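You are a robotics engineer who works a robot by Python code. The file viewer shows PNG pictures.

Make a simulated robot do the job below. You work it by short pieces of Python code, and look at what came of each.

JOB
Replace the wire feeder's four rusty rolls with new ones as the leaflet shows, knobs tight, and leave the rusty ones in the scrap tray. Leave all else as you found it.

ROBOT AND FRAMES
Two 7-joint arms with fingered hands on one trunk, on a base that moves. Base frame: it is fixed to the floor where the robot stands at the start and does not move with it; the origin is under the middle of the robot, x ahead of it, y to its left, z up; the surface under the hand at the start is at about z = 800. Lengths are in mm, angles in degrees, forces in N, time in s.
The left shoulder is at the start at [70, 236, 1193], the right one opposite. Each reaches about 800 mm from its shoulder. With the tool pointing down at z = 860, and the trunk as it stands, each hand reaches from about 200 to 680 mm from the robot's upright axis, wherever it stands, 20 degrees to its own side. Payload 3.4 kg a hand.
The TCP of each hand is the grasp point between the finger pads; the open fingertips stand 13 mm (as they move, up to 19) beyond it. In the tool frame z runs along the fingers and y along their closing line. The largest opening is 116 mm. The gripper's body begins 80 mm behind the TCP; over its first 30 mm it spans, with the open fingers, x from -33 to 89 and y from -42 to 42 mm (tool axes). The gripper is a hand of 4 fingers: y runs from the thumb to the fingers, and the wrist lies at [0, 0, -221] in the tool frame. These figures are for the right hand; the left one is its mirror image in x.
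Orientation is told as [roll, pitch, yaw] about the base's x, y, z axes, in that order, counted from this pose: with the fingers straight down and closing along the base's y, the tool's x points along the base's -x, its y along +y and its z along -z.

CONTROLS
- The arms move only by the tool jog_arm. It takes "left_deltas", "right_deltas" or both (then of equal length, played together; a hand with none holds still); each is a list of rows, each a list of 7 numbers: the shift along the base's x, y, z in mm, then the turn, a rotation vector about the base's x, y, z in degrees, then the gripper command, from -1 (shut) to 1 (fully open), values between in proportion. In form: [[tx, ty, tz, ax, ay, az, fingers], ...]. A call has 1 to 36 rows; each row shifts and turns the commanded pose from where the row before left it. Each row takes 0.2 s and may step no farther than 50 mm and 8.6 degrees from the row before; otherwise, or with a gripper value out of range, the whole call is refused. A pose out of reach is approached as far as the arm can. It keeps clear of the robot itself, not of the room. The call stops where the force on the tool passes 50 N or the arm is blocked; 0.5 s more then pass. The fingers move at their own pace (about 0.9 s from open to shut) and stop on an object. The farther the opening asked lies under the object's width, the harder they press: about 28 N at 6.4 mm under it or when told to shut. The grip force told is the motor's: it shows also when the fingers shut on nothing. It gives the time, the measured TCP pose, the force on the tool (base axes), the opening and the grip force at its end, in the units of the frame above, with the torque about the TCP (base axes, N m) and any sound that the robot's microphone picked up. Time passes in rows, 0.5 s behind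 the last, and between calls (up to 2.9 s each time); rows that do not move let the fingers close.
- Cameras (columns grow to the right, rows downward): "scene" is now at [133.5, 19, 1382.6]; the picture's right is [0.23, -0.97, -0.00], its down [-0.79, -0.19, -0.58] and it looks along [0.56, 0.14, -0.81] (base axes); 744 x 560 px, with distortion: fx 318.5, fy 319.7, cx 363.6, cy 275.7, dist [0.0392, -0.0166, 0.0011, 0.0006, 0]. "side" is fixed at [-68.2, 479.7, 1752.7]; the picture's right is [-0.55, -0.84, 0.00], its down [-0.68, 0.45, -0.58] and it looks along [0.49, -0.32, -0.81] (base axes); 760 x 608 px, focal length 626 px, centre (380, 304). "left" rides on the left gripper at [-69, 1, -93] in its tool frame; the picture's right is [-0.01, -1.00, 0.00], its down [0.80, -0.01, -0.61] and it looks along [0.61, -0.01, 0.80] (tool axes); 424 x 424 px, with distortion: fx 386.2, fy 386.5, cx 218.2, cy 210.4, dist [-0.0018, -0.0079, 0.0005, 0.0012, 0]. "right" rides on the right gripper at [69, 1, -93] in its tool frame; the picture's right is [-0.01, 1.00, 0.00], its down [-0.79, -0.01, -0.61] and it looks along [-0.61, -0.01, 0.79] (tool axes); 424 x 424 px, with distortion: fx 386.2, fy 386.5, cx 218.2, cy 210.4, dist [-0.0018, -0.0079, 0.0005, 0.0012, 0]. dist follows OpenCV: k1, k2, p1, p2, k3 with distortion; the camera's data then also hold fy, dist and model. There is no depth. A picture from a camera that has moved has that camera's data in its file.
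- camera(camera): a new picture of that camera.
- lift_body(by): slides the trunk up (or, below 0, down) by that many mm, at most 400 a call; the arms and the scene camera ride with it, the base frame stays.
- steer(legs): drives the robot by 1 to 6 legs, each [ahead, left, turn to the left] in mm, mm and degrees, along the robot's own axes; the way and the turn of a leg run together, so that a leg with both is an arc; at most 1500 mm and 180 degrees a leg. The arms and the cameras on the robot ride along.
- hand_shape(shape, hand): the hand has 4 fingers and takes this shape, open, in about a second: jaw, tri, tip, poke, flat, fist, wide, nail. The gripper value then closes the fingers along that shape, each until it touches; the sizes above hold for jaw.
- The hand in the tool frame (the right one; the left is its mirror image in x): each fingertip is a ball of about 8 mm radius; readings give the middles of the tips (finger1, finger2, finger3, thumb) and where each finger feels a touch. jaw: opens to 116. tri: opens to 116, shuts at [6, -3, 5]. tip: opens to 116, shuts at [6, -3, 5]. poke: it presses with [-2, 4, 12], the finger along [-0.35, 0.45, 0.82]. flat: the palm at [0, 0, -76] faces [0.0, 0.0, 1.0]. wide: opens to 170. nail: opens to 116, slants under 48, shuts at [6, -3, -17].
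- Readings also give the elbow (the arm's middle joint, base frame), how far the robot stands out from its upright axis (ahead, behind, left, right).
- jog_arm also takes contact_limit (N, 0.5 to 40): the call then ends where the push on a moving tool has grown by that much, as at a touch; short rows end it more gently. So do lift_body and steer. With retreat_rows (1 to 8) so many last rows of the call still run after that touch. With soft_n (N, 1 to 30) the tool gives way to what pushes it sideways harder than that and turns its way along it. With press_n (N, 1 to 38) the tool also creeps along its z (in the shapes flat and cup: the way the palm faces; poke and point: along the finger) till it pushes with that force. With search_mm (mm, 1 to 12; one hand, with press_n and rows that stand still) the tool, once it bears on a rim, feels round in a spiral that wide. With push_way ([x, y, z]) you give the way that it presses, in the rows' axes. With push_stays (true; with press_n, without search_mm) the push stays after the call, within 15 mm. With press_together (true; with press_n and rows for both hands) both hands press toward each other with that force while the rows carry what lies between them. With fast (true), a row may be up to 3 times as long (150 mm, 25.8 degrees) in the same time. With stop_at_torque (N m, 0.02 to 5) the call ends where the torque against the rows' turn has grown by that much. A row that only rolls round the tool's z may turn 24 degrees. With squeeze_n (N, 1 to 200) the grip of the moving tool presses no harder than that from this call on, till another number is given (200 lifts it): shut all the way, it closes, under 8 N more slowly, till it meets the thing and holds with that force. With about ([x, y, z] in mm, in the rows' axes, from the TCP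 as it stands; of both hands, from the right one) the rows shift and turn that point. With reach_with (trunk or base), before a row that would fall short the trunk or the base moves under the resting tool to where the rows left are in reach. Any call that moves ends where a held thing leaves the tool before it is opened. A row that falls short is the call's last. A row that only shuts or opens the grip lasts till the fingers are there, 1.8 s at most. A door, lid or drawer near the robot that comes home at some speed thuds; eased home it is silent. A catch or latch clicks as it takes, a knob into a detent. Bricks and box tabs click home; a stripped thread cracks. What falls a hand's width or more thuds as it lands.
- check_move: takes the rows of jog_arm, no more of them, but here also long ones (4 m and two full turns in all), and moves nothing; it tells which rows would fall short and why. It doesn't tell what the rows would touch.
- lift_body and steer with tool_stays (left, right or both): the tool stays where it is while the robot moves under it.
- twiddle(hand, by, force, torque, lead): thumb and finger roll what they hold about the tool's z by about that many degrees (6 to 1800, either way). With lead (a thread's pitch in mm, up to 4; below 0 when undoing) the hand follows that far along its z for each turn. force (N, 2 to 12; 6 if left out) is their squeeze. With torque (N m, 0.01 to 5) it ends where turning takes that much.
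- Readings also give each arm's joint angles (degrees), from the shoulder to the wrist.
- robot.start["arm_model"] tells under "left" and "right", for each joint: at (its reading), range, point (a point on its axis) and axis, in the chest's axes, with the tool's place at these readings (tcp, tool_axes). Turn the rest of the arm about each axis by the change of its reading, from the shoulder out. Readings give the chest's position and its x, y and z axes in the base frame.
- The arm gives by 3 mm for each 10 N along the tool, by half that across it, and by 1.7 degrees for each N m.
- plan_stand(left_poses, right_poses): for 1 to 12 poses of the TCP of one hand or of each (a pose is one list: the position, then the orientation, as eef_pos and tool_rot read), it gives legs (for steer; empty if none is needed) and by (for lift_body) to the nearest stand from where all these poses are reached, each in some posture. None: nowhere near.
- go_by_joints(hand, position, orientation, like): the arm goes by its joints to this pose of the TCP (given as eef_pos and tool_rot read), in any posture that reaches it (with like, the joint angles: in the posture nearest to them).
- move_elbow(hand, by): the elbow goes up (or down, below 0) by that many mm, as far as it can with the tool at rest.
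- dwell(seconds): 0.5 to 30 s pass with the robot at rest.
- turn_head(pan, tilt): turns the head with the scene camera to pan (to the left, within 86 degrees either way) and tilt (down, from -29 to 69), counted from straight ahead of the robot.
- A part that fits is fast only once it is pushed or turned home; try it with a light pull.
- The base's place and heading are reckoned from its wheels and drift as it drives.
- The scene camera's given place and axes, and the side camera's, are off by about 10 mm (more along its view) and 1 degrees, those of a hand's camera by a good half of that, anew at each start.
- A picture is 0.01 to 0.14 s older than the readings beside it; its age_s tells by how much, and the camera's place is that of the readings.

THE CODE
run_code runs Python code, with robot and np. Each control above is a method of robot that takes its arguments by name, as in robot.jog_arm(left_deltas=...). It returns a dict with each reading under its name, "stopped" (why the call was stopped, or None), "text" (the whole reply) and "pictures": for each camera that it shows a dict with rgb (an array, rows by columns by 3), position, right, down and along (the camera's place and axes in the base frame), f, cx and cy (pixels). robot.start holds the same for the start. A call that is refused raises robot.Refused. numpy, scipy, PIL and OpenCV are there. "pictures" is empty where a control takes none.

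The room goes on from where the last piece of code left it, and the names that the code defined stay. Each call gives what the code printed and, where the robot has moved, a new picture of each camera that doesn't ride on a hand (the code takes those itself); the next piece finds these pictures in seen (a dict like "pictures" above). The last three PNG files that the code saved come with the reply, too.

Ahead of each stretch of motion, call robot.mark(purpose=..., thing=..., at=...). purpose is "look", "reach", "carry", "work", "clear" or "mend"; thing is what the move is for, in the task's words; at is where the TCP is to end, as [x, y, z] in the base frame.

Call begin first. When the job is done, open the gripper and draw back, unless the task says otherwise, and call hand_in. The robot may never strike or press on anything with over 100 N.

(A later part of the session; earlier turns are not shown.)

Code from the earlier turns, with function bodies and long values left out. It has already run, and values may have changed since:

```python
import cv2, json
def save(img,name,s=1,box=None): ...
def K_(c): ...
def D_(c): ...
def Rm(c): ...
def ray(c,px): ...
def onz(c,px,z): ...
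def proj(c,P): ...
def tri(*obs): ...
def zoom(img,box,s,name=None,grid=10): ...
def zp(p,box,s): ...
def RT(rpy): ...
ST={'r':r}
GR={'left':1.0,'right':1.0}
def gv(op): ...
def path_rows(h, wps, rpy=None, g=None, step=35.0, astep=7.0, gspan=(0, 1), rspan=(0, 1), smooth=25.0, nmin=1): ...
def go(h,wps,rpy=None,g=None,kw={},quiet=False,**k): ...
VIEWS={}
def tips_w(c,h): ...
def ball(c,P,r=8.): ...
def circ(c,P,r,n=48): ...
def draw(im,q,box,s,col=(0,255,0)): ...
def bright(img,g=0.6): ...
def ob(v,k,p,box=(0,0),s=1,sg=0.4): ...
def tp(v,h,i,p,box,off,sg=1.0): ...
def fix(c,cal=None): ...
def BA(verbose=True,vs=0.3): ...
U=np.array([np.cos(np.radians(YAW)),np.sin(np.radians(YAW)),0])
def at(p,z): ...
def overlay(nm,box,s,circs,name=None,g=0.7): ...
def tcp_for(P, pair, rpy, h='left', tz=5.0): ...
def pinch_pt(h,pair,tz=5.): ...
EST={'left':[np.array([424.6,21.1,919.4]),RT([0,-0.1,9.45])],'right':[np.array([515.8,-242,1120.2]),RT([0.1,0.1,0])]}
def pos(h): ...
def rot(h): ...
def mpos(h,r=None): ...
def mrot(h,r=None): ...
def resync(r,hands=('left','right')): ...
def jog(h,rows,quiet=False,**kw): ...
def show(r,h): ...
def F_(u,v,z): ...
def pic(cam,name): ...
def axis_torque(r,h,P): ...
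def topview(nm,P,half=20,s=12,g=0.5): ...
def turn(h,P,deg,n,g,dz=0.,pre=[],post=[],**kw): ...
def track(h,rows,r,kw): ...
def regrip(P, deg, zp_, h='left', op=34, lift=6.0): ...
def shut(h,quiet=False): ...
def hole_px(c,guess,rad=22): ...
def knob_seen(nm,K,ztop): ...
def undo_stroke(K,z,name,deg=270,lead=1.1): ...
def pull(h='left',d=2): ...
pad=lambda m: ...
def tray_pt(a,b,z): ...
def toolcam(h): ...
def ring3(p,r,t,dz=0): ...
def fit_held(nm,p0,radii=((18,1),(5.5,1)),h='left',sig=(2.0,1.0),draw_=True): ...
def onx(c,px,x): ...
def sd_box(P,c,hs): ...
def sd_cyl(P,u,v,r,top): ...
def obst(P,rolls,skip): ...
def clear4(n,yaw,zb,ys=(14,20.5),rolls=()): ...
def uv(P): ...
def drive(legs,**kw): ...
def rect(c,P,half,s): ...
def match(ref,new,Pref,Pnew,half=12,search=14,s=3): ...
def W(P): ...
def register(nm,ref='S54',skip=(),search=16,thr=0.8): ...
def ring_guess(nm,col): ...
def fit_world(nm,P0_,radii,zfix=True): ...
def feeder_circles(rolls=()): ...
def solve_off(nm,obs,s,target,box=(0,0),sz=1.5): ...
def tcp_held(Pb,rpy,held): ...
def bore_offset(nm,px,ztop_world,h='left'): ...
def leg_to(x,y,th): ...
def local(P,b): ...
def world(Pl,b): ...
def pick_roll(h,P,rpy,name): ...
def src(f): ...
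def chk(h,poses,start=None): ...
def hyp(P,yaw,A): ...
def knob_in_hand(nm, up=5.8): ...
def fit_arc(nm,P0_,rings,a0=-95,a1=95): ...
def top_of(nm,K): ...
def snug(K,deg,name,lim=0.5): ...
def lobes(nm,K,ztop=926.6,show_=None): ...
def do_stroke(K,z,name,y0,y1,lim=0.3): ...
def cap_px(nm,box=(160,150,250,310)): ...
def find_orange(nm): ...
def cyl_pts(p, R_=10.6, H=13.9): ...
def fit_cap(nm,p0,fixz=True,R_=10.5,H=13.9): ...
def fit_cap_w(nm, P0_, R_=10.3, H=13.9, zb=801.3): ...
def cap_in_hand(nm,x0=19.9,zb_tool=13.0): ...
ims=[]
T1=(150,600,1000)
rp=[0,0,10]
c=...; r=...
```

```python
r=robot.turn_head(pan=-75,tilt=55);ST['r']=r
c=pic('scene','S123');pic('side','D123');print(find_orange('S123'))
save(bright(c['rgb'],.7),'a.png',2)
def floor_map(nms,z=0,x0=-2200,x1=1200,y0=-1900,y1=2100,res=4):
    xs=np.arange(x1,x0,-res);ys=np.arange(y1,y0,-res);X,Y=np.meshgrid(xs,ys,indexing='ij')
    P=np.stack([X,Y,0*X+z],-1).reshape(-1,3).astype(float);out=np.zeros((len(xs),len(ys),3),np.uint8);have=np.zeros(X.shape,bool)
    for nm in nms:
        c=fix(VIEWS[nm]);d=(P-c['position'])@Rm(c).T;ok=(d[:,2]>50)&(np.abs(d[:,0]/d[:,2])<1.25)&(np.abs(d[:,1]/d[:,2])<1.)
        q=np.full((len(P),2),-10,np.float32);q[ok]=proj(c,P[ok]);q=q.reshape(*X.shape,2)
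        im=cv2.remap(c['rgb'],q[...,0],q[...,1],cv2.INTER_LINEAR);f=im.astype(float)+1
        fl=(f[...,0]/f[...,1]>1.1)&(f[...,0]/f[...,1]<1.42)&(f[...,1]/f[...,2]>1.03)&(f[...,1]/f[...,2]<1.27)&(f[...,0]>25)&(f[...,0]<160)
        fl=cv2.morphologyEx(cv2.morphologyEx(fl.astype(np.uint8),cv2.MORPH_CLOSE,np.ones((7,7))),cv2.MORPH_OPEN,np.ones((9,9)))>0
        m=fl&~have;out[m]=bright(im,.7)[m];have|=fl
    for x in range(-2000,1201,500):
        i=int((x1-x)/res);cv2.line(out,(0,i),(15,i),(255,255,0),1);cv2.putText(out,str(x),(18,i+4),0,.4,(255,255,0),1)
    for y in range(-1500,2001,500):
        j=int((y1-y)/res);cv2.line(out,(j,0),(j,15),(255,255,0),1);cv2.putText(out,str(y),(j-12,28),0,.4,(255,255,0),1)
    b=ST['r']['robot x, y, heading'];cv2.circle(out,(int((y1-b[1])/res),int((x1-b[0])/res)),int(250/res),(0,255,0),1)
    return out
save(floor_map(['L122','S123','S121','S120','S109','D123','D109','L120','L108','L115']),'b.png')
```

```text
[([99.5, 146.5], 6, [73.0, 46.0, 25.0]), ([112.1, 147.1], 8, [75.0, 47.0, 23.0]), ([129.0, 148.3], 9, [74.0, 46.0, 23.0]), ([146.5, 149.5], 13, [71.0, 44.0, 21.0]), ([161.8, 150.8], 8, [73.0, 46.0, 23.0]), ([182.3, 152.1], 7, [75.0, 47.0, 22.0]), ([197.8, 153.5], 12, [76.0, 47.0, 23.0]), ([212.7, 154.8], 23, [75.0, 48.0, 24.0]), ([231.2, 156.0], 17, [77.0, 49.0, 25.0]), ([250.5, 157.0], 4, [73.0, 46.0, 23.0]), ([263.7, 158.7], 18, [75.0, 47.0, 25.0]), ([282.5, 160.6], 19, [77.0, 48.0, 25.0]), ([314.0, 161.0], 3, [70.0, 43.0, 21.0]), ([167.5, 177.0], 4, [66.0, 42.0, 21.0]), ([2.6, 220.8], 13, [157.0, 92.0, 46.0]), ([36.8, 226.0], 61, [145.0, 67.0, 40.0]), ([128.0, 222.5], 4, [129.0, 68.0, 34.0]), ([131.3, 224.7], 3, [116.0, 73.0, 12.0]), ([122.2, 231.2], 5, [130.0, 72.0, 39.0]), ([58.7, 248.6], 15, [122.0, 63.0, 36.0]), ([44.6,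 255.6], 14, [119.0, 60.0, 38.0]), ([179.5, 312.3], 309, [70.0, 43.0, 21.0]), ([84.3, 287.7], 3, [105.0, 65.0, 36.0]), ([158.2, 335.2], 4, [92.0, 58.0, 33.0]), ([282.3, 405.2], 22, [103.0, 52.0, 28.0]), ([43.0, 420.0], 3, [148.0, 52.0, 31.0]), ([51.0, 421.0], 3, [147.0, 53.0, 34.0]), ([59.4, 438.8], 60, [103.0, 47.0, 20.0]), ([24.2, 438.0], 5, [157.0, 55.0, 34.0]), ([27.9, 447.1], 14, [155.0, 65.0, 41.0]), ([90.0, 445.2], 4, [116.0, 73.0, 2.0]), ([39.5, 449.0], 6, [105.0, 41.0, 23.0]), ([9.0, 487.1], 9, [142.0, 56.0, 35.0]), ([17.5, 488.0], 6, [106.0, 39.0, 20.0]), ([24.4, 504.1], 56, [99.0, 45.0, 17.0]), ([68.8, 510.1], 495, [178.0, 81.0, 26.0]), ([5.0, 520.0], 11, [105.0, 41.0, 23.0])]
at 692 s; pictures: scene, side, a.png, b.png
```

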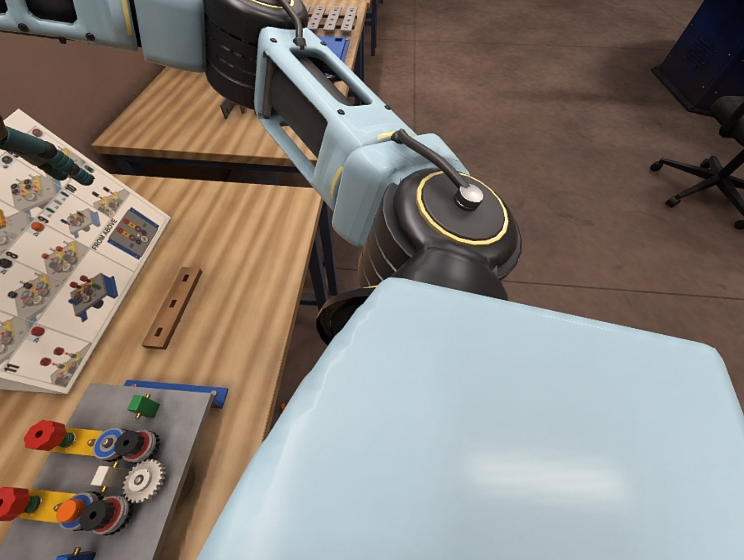

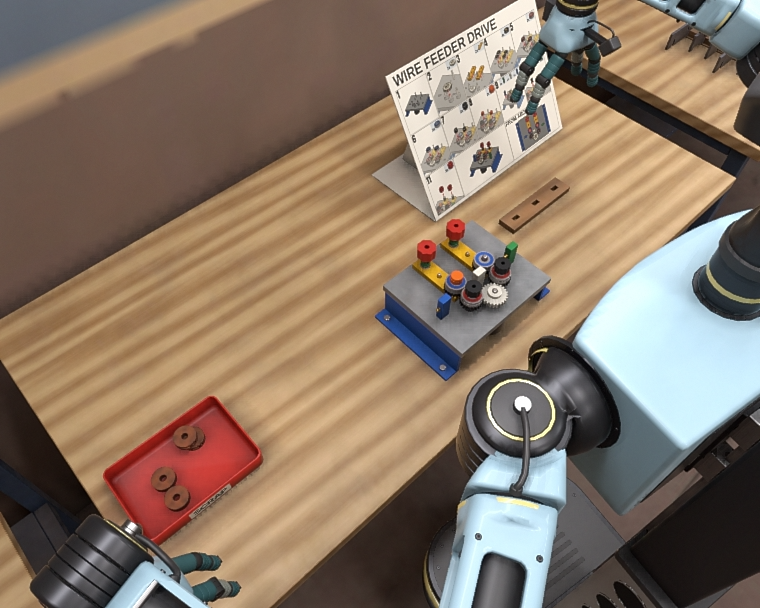

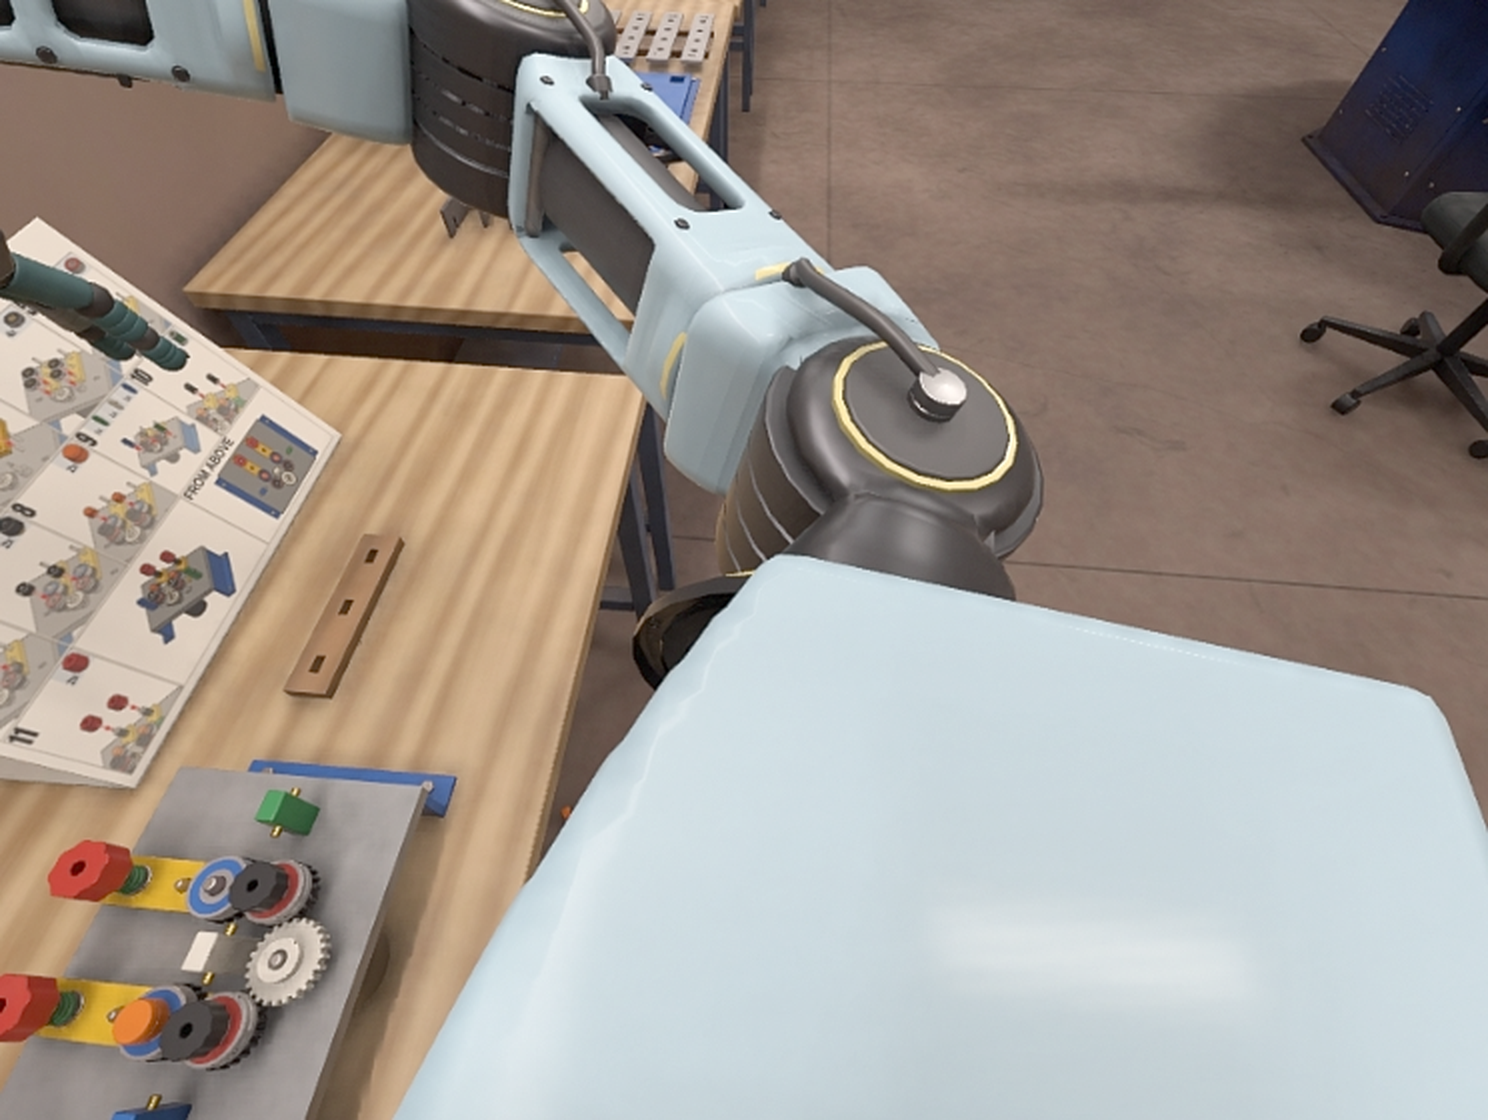

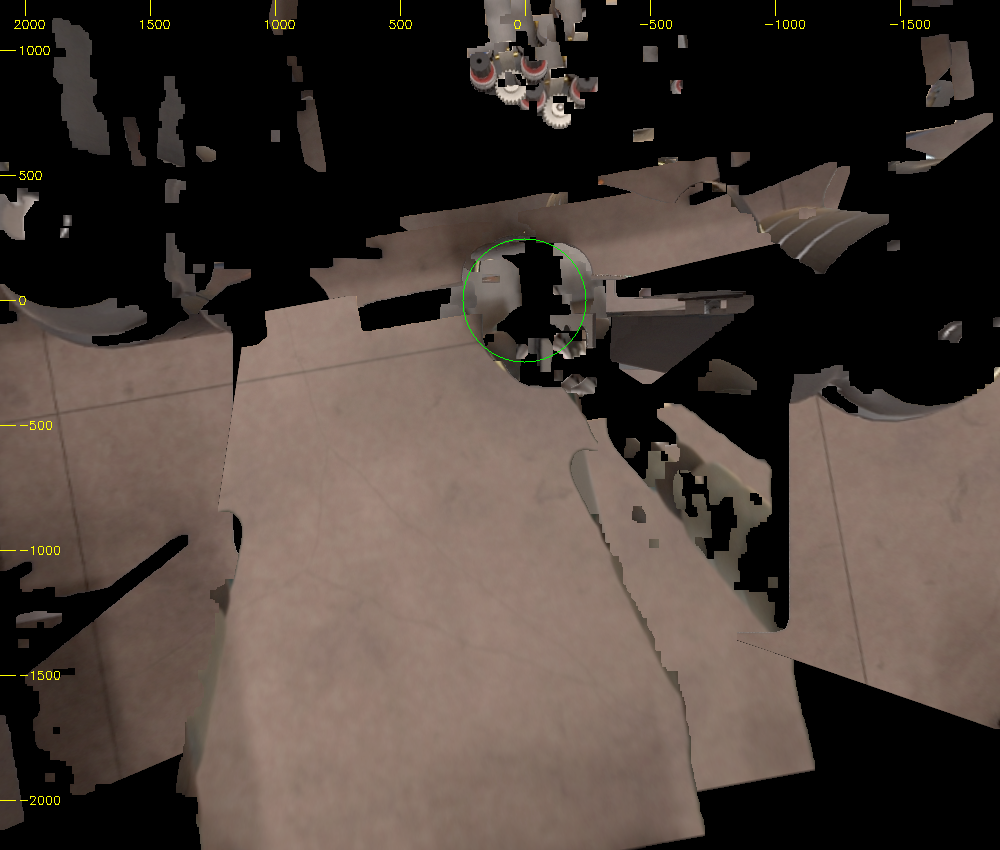

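```python
save(zoom(bright(VIEWS['S123']['rgb'],.7),(255,375,315,435),14),'a.png')
c=fix(VIEWS['S123']);print(c['position'],onz(c,(283.5,405.5),10))
for px in ((322,306),(335,293),(301,302),(318,303)): print(px,onz(c,px,0),onz(c,px,180))
c=fix(VIEWS['S109'])
for px in ((562,476),(620,478),(225,452),(172,448)): print('leg',px,onz(c,px,0))
print(robot.start['arm_model']['left'])
print(ST['r']['text'])
```

```text
[  82.   -78.7 1379.9] [ 466.3 -300.1   10. ]
(322, 306) [ 469.2 -778.7    0. ] [ 418.7 -687.4  180. ]
(335, 293) [ 430.1 -866.8    0. ] [ 384.7 -764.   180. ]
(301, 302) [ 577.3 -773.3    0. ] [ 512.7 -682.7  180. ]
(318, 303) [ 493.9 -789.6   -0. ] [ 440.2 -696.9  180. ]
leg (562, 476) [ 382.6 -659.8    0. ]
leg (620, 478) [ 425.4 -862.     0. ]
leg (225, 452) [171.2 568.    0. ]
leg (172, 448) [139.9 769.    0. ]
{'at': [95.54, 48.1, -72.71, 94.42, -84.41, 110.91, -42.06], 'range': [[-66.0, 170.0], [-23.0, 147.0], [-147.0, 147.0], [2.0, 144.0], [-164.0, 164.0], [-115.0, 115.0], [-172.0, 172.0]], 'point': [[66.3, 169.2, 0.3], [66.3, 236.1, 0.3], [120.8, 297.1, 5.8], [267.5, 421.4, 29.0], [348.6, 373.9, 66.7], [477.5, 230.9, 141.1], [477.7, 230.9, 86.1]], 'axis': [[0.0, -1.0, 0.0], [-0.0996, 0.0, 0.995], [-0.6645, -0.7443, -0.0665], [0.3152, -0.1984, -0.9281], [-0.6243, 0.6931, -0.3602], [0.7421, 0.6703, 0.0036], [-0.0051, 0.0002, 1.0]], 'slides': [False, False, False, False, False, False, False], 'tcp': [478.6, 230.8, -80.4], 'tool_axes': [[-1.0, -0.0005, -0.0051], [-0.0005, 1.0, -0.0002], [0.0051, -0.0002, -1.0]]}
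clock: 692.3
left_eef_pos: [149.1, 598.8, 999.5]
left_tool_rot: [0.0, -0.3, 10.0]
left_force: [0.6, -0.2, -0.2]
left_torque: [-0.03, 0.02, 0.0]
left_opening: 116.0
left_gripper_force: 0.2
left_shape: tip
left_fingertips: [[-18.6, 66.1, 5.0], [19.5, 65.8, 4.5], [19.4, -66.7, 5.0], [-18.5, -66.0, 5.0]]
left_joint angles: [90.5, 137.3, -85.2, 111.8, -88.4, 94.5, -105.5]
left_elbow: [-112.6, 438.8, 1194.0]
right_eef_pos: [514.7, -241.7, 1120.0]
right_tool_rot: [0.1, 0.2, 0.2]
right_force: [-0.1, -0.8, 0.3]
right_torque: [-0.01, 0.03, -0.01]
right_opening: 116.0
right_gripper_force: 0.1
right_shape: jaw
right_fingertips: [[18.9, 65.7, 4.6], [-18.6, 65.7, 4.6], [-18.4, -66.0, 5.4], [19.6, -66.5, 4.9]]
right_joint angles: [102.9, 44.8, -82.0, 83.9, -82.3, 107.8, 130.9]
right_elbow: [275.0, -409.4, 1246.3]
trunk travel left (down, up): [-702.0, 238.0]
robot x, y, heading: [-1.6, 1.2, 0.2]
stands out: [566.0, 263.0, 679.0, 476.0]
chest position: [0.2, 0.0, 1193.6]
chest axes: [[1.0, 0.0025, -0.0013], [-0.0025, 1.0, -0.0008], [0.0013, 0.0008, 1.0]]
head pan, tilt: [-74.9, 54.9]
at 692 s; pictures: a.png
```

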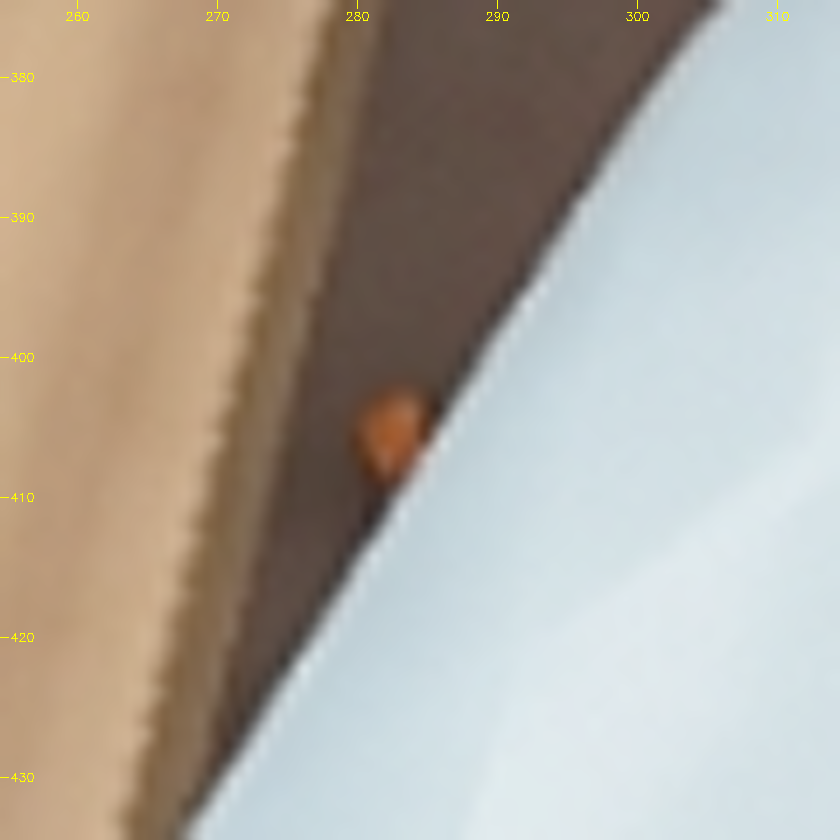

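```python
resync(ST['r'],('right',))
CAPF=np.array([466.,-300,10])
robot.mark(purpose='mend',thing='fetch the dropped right orange cap from the floor',at=[466,-300,14])
BL=(-360,-80,-25)
r=drive([leg_to(*BL)])
b=np.array(ST['r']['robot x, y, heading'],float)
rl=path_rows('left',[world((330,460,1000),b),world((440,170,990),b)],[0,0,b[2]+5],gv(60),step=36,smooth=90)
rr=path_rows('right',[world((370,-310,1060),b)],[0,0,b[2]],1.0,nmin=len(rl))
print(len(rl),len(rr))
r=robot.check_move(left_deltas=rl,right_deltas=rr);print(r['text'][:600])
```

```text
left e [-0.5  6.4 -1.8]
right e [ 2.2  8.  -0.3]
base [-358.1  -84.8  -24.2] None chest [-354.7, -80.7, 1193.3]
t 694.8 stop None | left pos [26.5, 404.3, 998.0] rot [0.0, -0.2, -14.3] F [-0.3, 0.3, -0.4] T [-0.02, 0.01, 0.01] open 116.0 grip 0.1
   tips [[-18.6, 66.1, 5.0], [19.5, 65.8, 4.5], [19.4, -66.7, 5.0], [-18.5, -66.0, 5.0]] J [90.5, 137.2, -85.2, 111.8, -88.4, 94.5, -105.4]
18 18
every row is in reach
left fingertips at the last pose, as now bent (base frame): [[150.0, -54.0, 986.0], [114.0, -42.0, 986.0], [71.0, -167.0, 986.0], [106.0, -179.0, 986.0]]
right fingertips at the last pose, as now bent (base frame): [[-142.0, -452.0, 1056.0], [-107.0, -467.0, 1056.0], [-161.0, -588.0, 1056.0], [-196.0, -572.0, 1056.0]]
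at 695 s; pictures: scene, side
```

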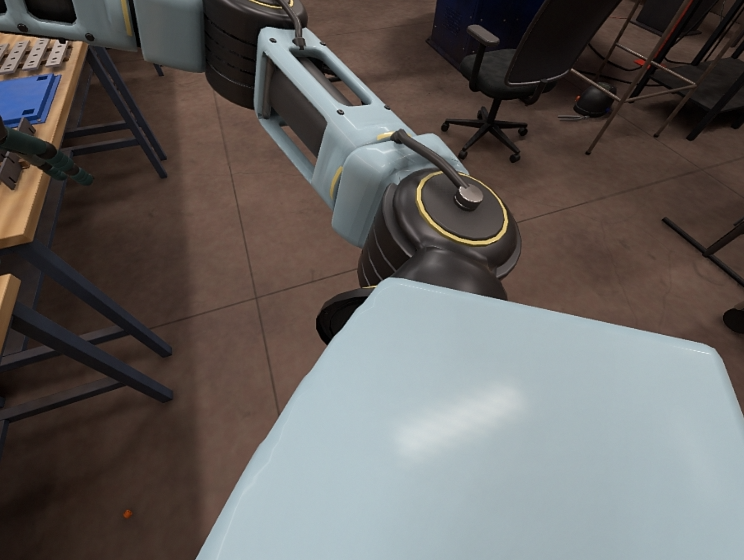

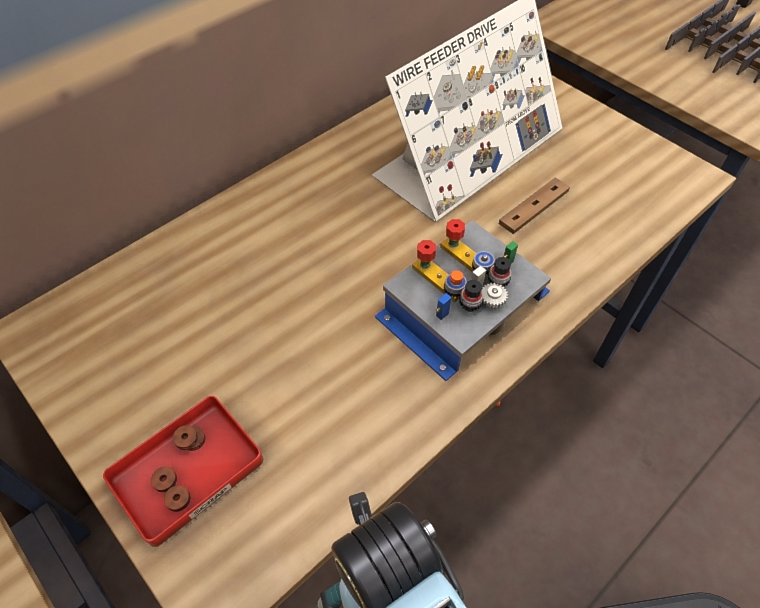

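```python
r=robot.jog_arm(left_deltas=rl,right_deltas=rr);ST['r']=r
GR['left']=rl[-1][6];track('left',rl,r,{});track('right',rr,r,{});show(r,'left');show(r,'right')
r=robot.turn_head(pan=8,tilt=40);ST['r']=r
c=pic('scene','S124');pic('side','D124')
def edge_dist(P):  # horizontal distance in front of the table's front edge
    return float((W([215,100,0])-at(P,0))@U)
for k in ('left_elbow','right_elbow','left_eef_pos','right_eef_pos'): print(k,r[k],'clear of edge',edge_dist(np.array(r[k])))
print('cam',VIEWS['S124']['position'],r['stands out'])
cs=fix(VIEWS['S124'])
for px in ((200,330),(372,380)): print(onz(cs,px,801))
save(bright(c['rgb'],.7),'a.png',2)
```

```text
t 699.9 stop None | left pos [109.7, -111.3, 990.2] rot [0.2, -0.1, -19.4] F [0.7, 0.8, 0.2] T [-0.05, 0.01, -0.02] open 59.4 grip 0.1
   tips [[-19.2, 38.0, 5.0], [19.1, 38.3, 5.3], [19.2, -38.5, 4.9], [-18.6, -37.3, 4.9]] J [89.4, 48.1, -85.8, 110.9, -89.3, 93.7, -22.3]
t 699.9 stop None | right pos [-151.4, -519.0, 1061.6] rot [0.0, 0.0, -24.1] F [0.3, -0.6, 0.5] T [0.04, 0.01, 0.02] open 116.0 grip 0.2
   tips [[18.9, 65.7, 4.6], [-18.6, 65.7, 4.6], [-18.4, -66.0, 5.4], [19.6, -66.5, 4.9]] J [97.3, 81.1, -79.9, 124.6, -79.1, 103.5, 134.9]
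left_elbow [64.3, 190.2, 1194.2] clear of edge 132.09691873222093
right_elbow [-437.5, -594.5, 1204.7] clear of edge 754.1116356449643
left_eef_pos [109.7, -111.3, 990.2] clear of edge 136.01722127001526
right_eef_pos [-151.4, -519.0, 1061.6] clear of edge 459.5711266876729
cam [-218.9 -130.5 1405.3] [537.0, 263.0, 484.0, 569.0]
[383.6 110.2 801. ]
[ 136.8 -245.8  801. ]
at 702 s; pictures: scene, side, a.png
```

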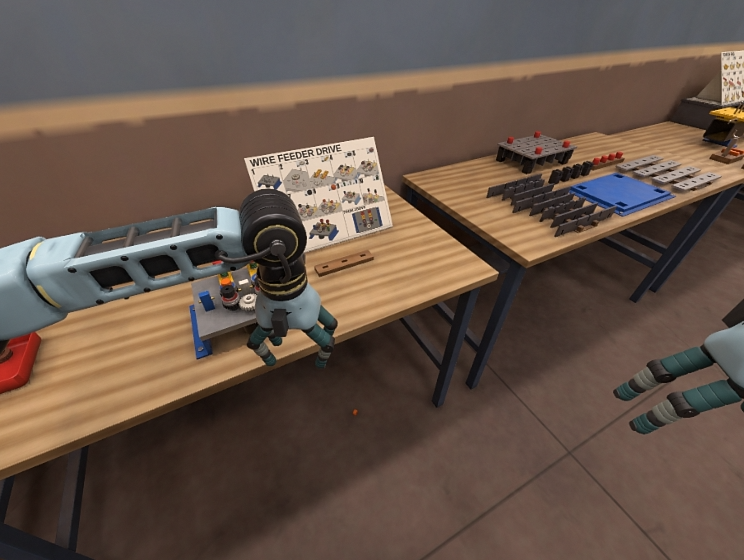

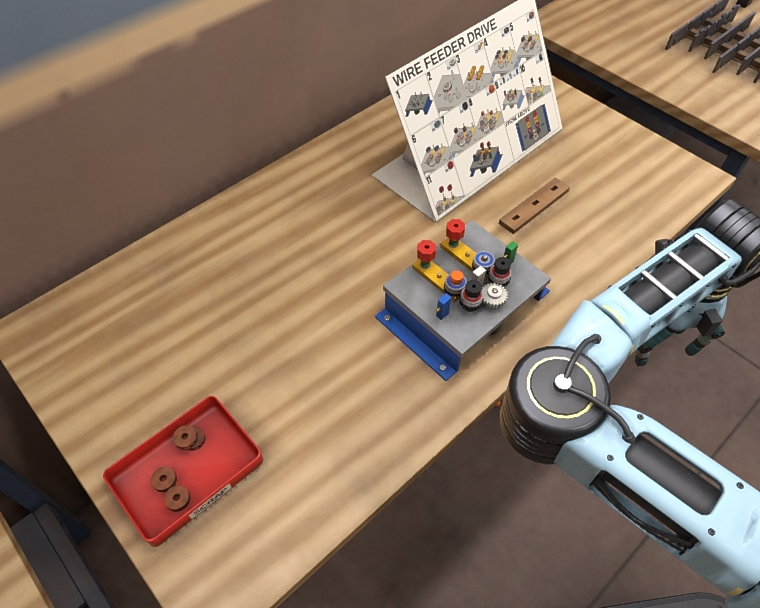

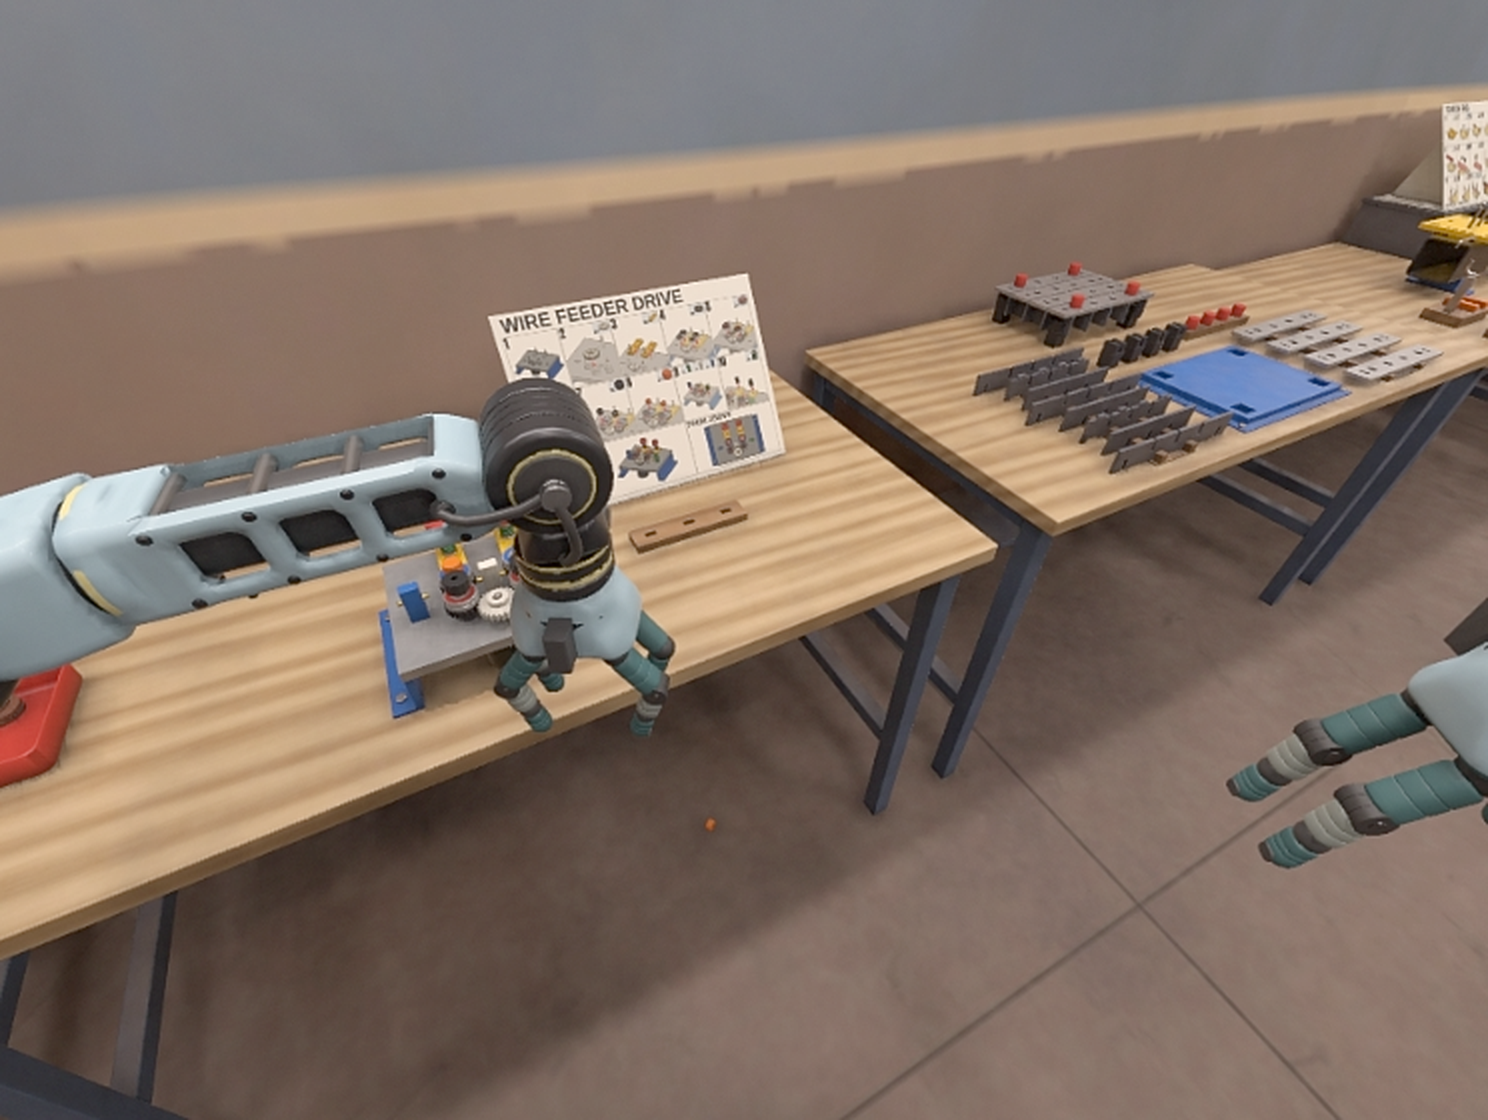

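```python
cs=fix(VIEWS['S124']);e1=onz(cs,(0,462.5),801);e2=onz(cs,(497,272),801);print(e1,e2,edge_dist(e1),edge_dist(e2))
cd=fix(VIEWS['D124']);e3=onz(cd,(272,607),801);e4=onz(cd,(735,179),801);print(e3,e4,edge_dist(e3),edge_dist(e4))
print('cap',onz(cs,(354.8,412),10),onz(fix(dict(seen['side'],cam='side')),(498,403.5),10))
worst=max(edge_dist(e) for e in (e1,e2,e3,e4))
campos=pos('left')+RT(rot('left'))@[-97,0,-95];print('camera clear',edge_dist(campos)-worst,'elbow clear',edge_dist(np.array(r['left_elbow']))-worst-72)
def lift(by,**kw):
    z0=ST['r']['chest position'][2];r=robot.lift_body(by=by,**kw);ST['r']=r
    for h in ('left','right'):
        p=EST[h][0]+[0,0,by];e=mpos(h,r)-p;EST[h][0]=p+(e*.4 if np.linalg.norm(e)<4 else e);print(h,e)
    print(r['stopped'],r['trunk travel left (down, up)'],r['chest position']);show(r,'left');return r
if edge_dist(campos)-worst>25 and edge_dist(np.array(r['left_elbow']))-worst>100:
    r=lift(-340)
    if not r['stopped']: r=lift(-340)
    c=pic('scene','S125');save(bright(c['rgb'],.7),'a.png',2)
```

```text
[172.1 410.  801. ] [ 369.5 -705.8  801. ] -9.833732312596885 -24.317496761464298
[149.2 516.4 801. ] [ 354.6 -709.4  801. ] -4.3891379291290065 -9.020405670771716
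cap [ 467.2 -286.6   10. ] [ 459.  -292.1   10. ]
camera clear 52.749771256707824 elbow clear 64.48605666134995
left [-2.6 -0.3  0.7]
right [ 0.6 -1.  -0.1]
None [-361.0, 579.0] [-358.1, -81.5, 857.3]
t 706.6 stop None | left pos [109.5, -110.7, 650.7] rot [0.2, -0.2, -19.4] F [0.1, 0.1, 0.1] T [0.01, -0.01, -0.01] open 59.4 grip 0.1
   tips [[-19.2, 38.0, 5.0], [19.1, 38.3, 5.3], [19.2, -38.5, 4.9], [-18.6, -37.3, 4.9]] J [88.4, 48.1, -85.0, 110.9, -90.0, 94.0, -22.5]
left [-1.9 -1.   2. ]
right [-1.9 -1.1 -0.2]
None [-21.0, 919.0] [-358.2, -82.1, 513.9]
t 710.8 stop None | left pos [109.2, -111.5, 312.3] rot [0.2, -0.1, -19.4] F [0.3, -0.8, 0.5] T [-0.01, 0.02, -0.01] open 59.4 grip 0.1
   tips [[-19.2, 38.0, 5.0], [19.1, 38.3, 5.3], [19.2, -38.5, 4.9], [-18.6, -37.3, 4.9]] J [89.4, 48.0, -85.8, 110.8, -89.4, 93.7, -22.4]
at 711 s; pictures: scene, side, a.png
```

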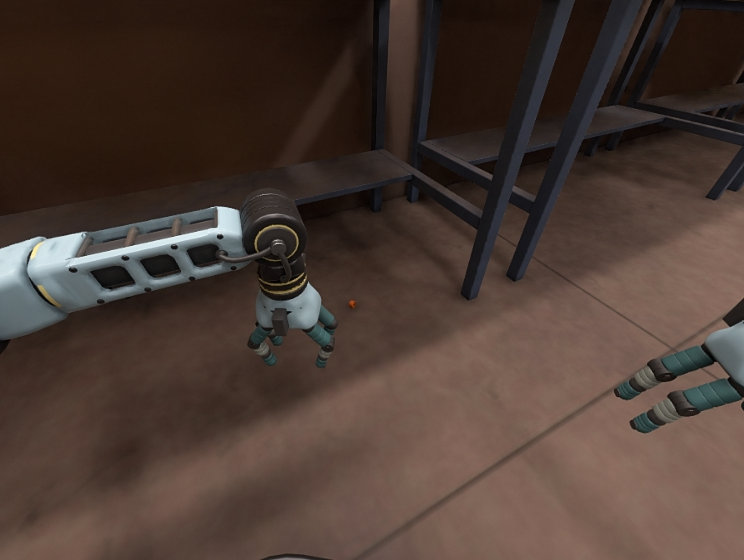

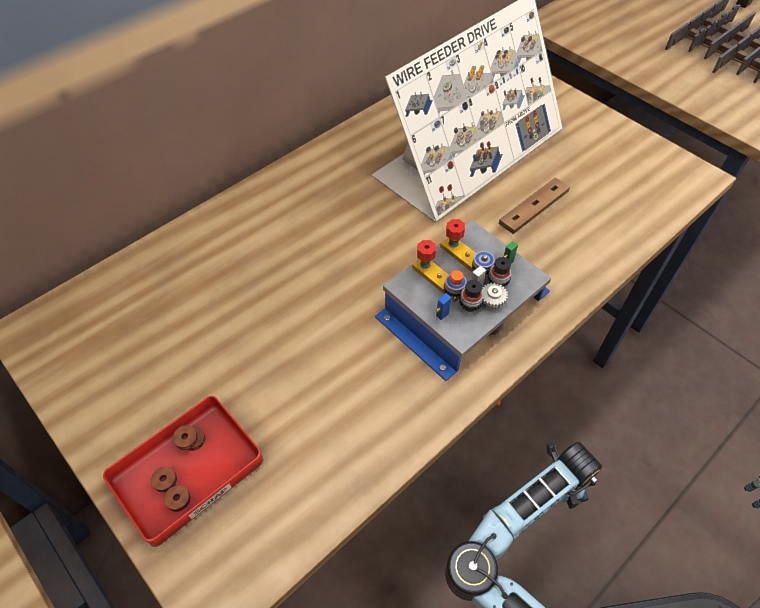

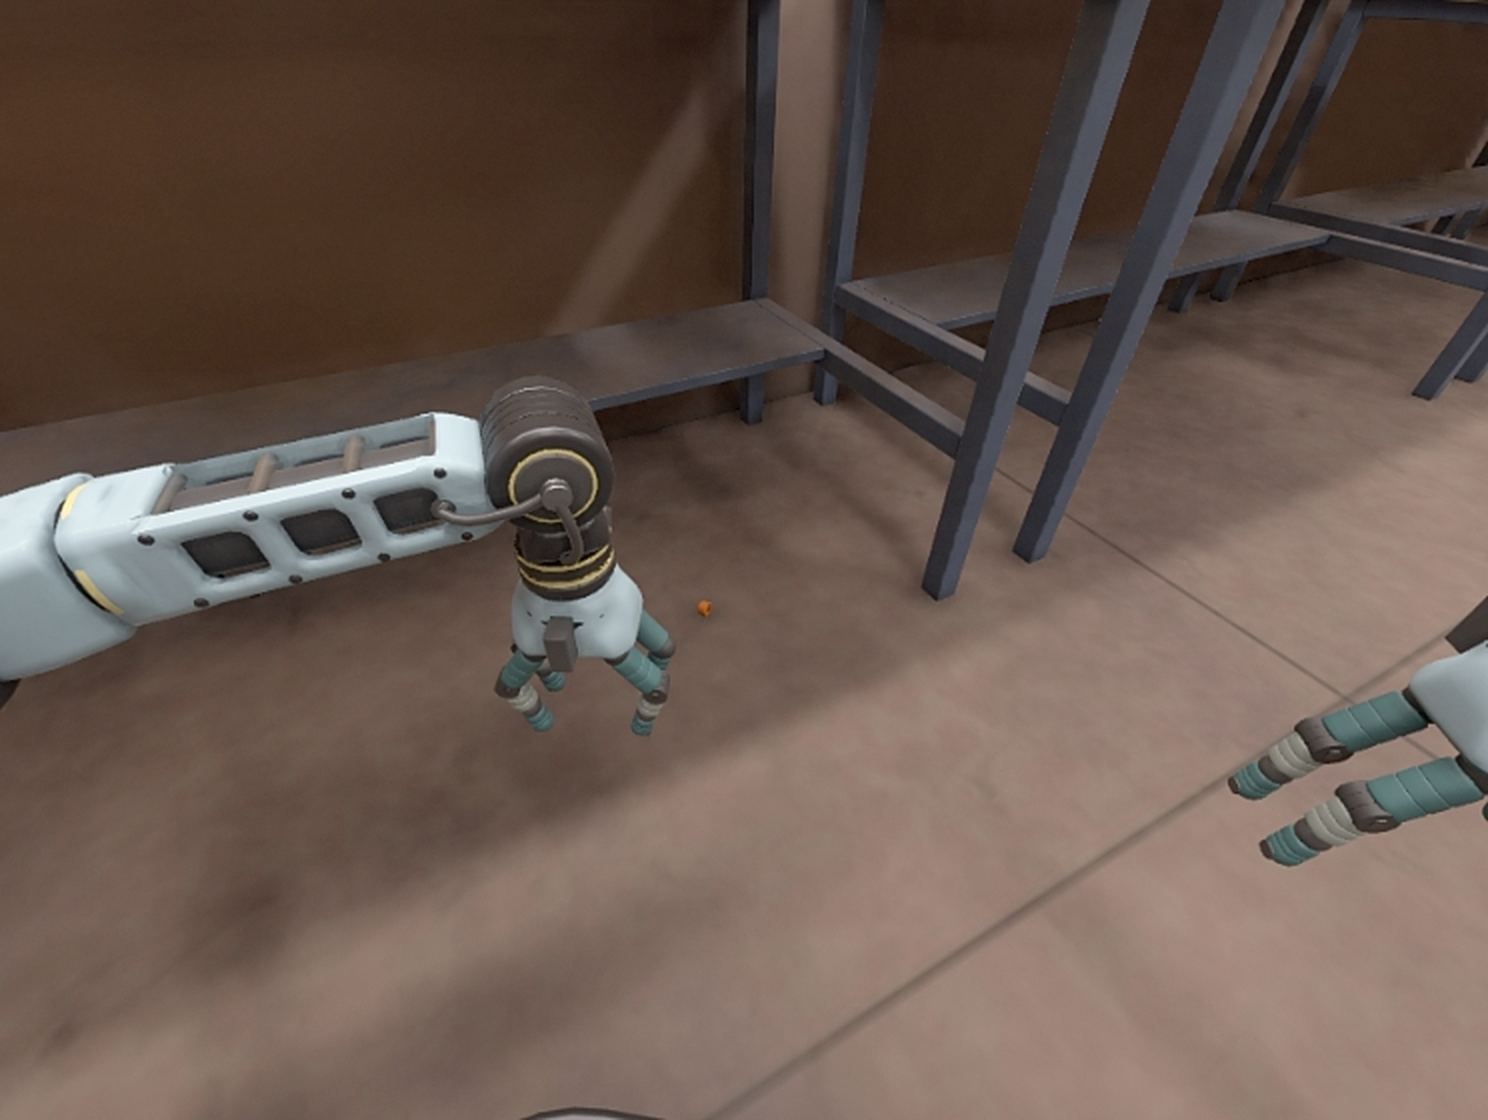

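```python
save(zoom(bright(VIEWS['S125']['rgb'],.7),(337,289,367,319),24,grid=0),'a.png')
cs=fix(VIEWS['S125']);print(cs['position'],onz(cs,(352,303.5),10.3))
print('leg',onz(cs,(469,299),0),'shelf front',onz(cs,(411,175),200),onz(cs,(297,201),200),'rear leg',onz(cs,(376,211),0))
print(ST['r']['stands out'],ST['r']['left_elbow'],ST['r']['right_elbow'])
```

```text
[-213.7 -120.9  724.1] [ 470.3 -288.4   10.3]
leg [ 393.7 -657.4    0. ] shelf front [ 914.8 -656.1  200. ] [ 823.  -189.3  200. ] rear leg [1020.8 -549.7   -0. ]
[536.0, 263.0, 484.0, 568.0] [60.3, 188.2, 512.3] [-438.5, -597.9, 529.0]
at 711 s; pictures: a.png
```

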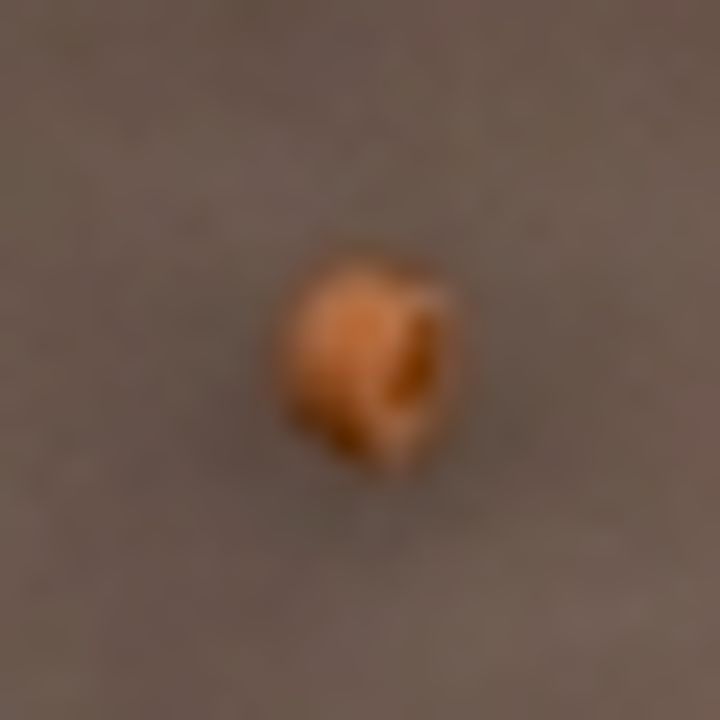

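```python
CAPF=np.array([469.,-289,10.3])
r=drive([[380,0,0]])
print(r['stands out'],r['left_elbow'],r['right_eef_pos'])
c=pic('scene','S126');print([o for o in find_orange('S126') if o[1]>15])
save(bright(c['rgb'],.7),'a.png',2)
l=pic('left','L126');save(bright(l['rgb'],.7),'b.png',2)
```

```text
left e [-2.5 -0.7 -0.7]
right e [-0.3 -2.8  0.3]
base [  -7.6 -238.   -24.2] None chest [-8.1, -238.5, 515.0]
t 713.4 stop None | left pos [458.4, -264.8, 310.4] rot [0.2, -0.1, -19.1] F [0.2, 0.3, -0.3] T [-0.01, -0.02, -0.02] open 59.4 grip 0.1
   tips [[-19.2, 38.0, 5.0], [19.1, 38.3, 5.3], [19.2, -38.5, 4.9], [-18.6, -37.3, 4.9]] J [89.3, 48.0, -85.8, 110.8, -89.5, 93.6, -22.4]
[536.0, 263.0, 484.0, 568.0] [410.7, 34.7, 512.1] [198.4, -675.8, 381.8]
[([8.5, 87.8], 280, [61.0, 38.0, 24.0]), ([324.2, 427.0], 117, [132.0, 62.0, 26.0])]
at 713 s; pictures: scene, side, a.png, b.png
```

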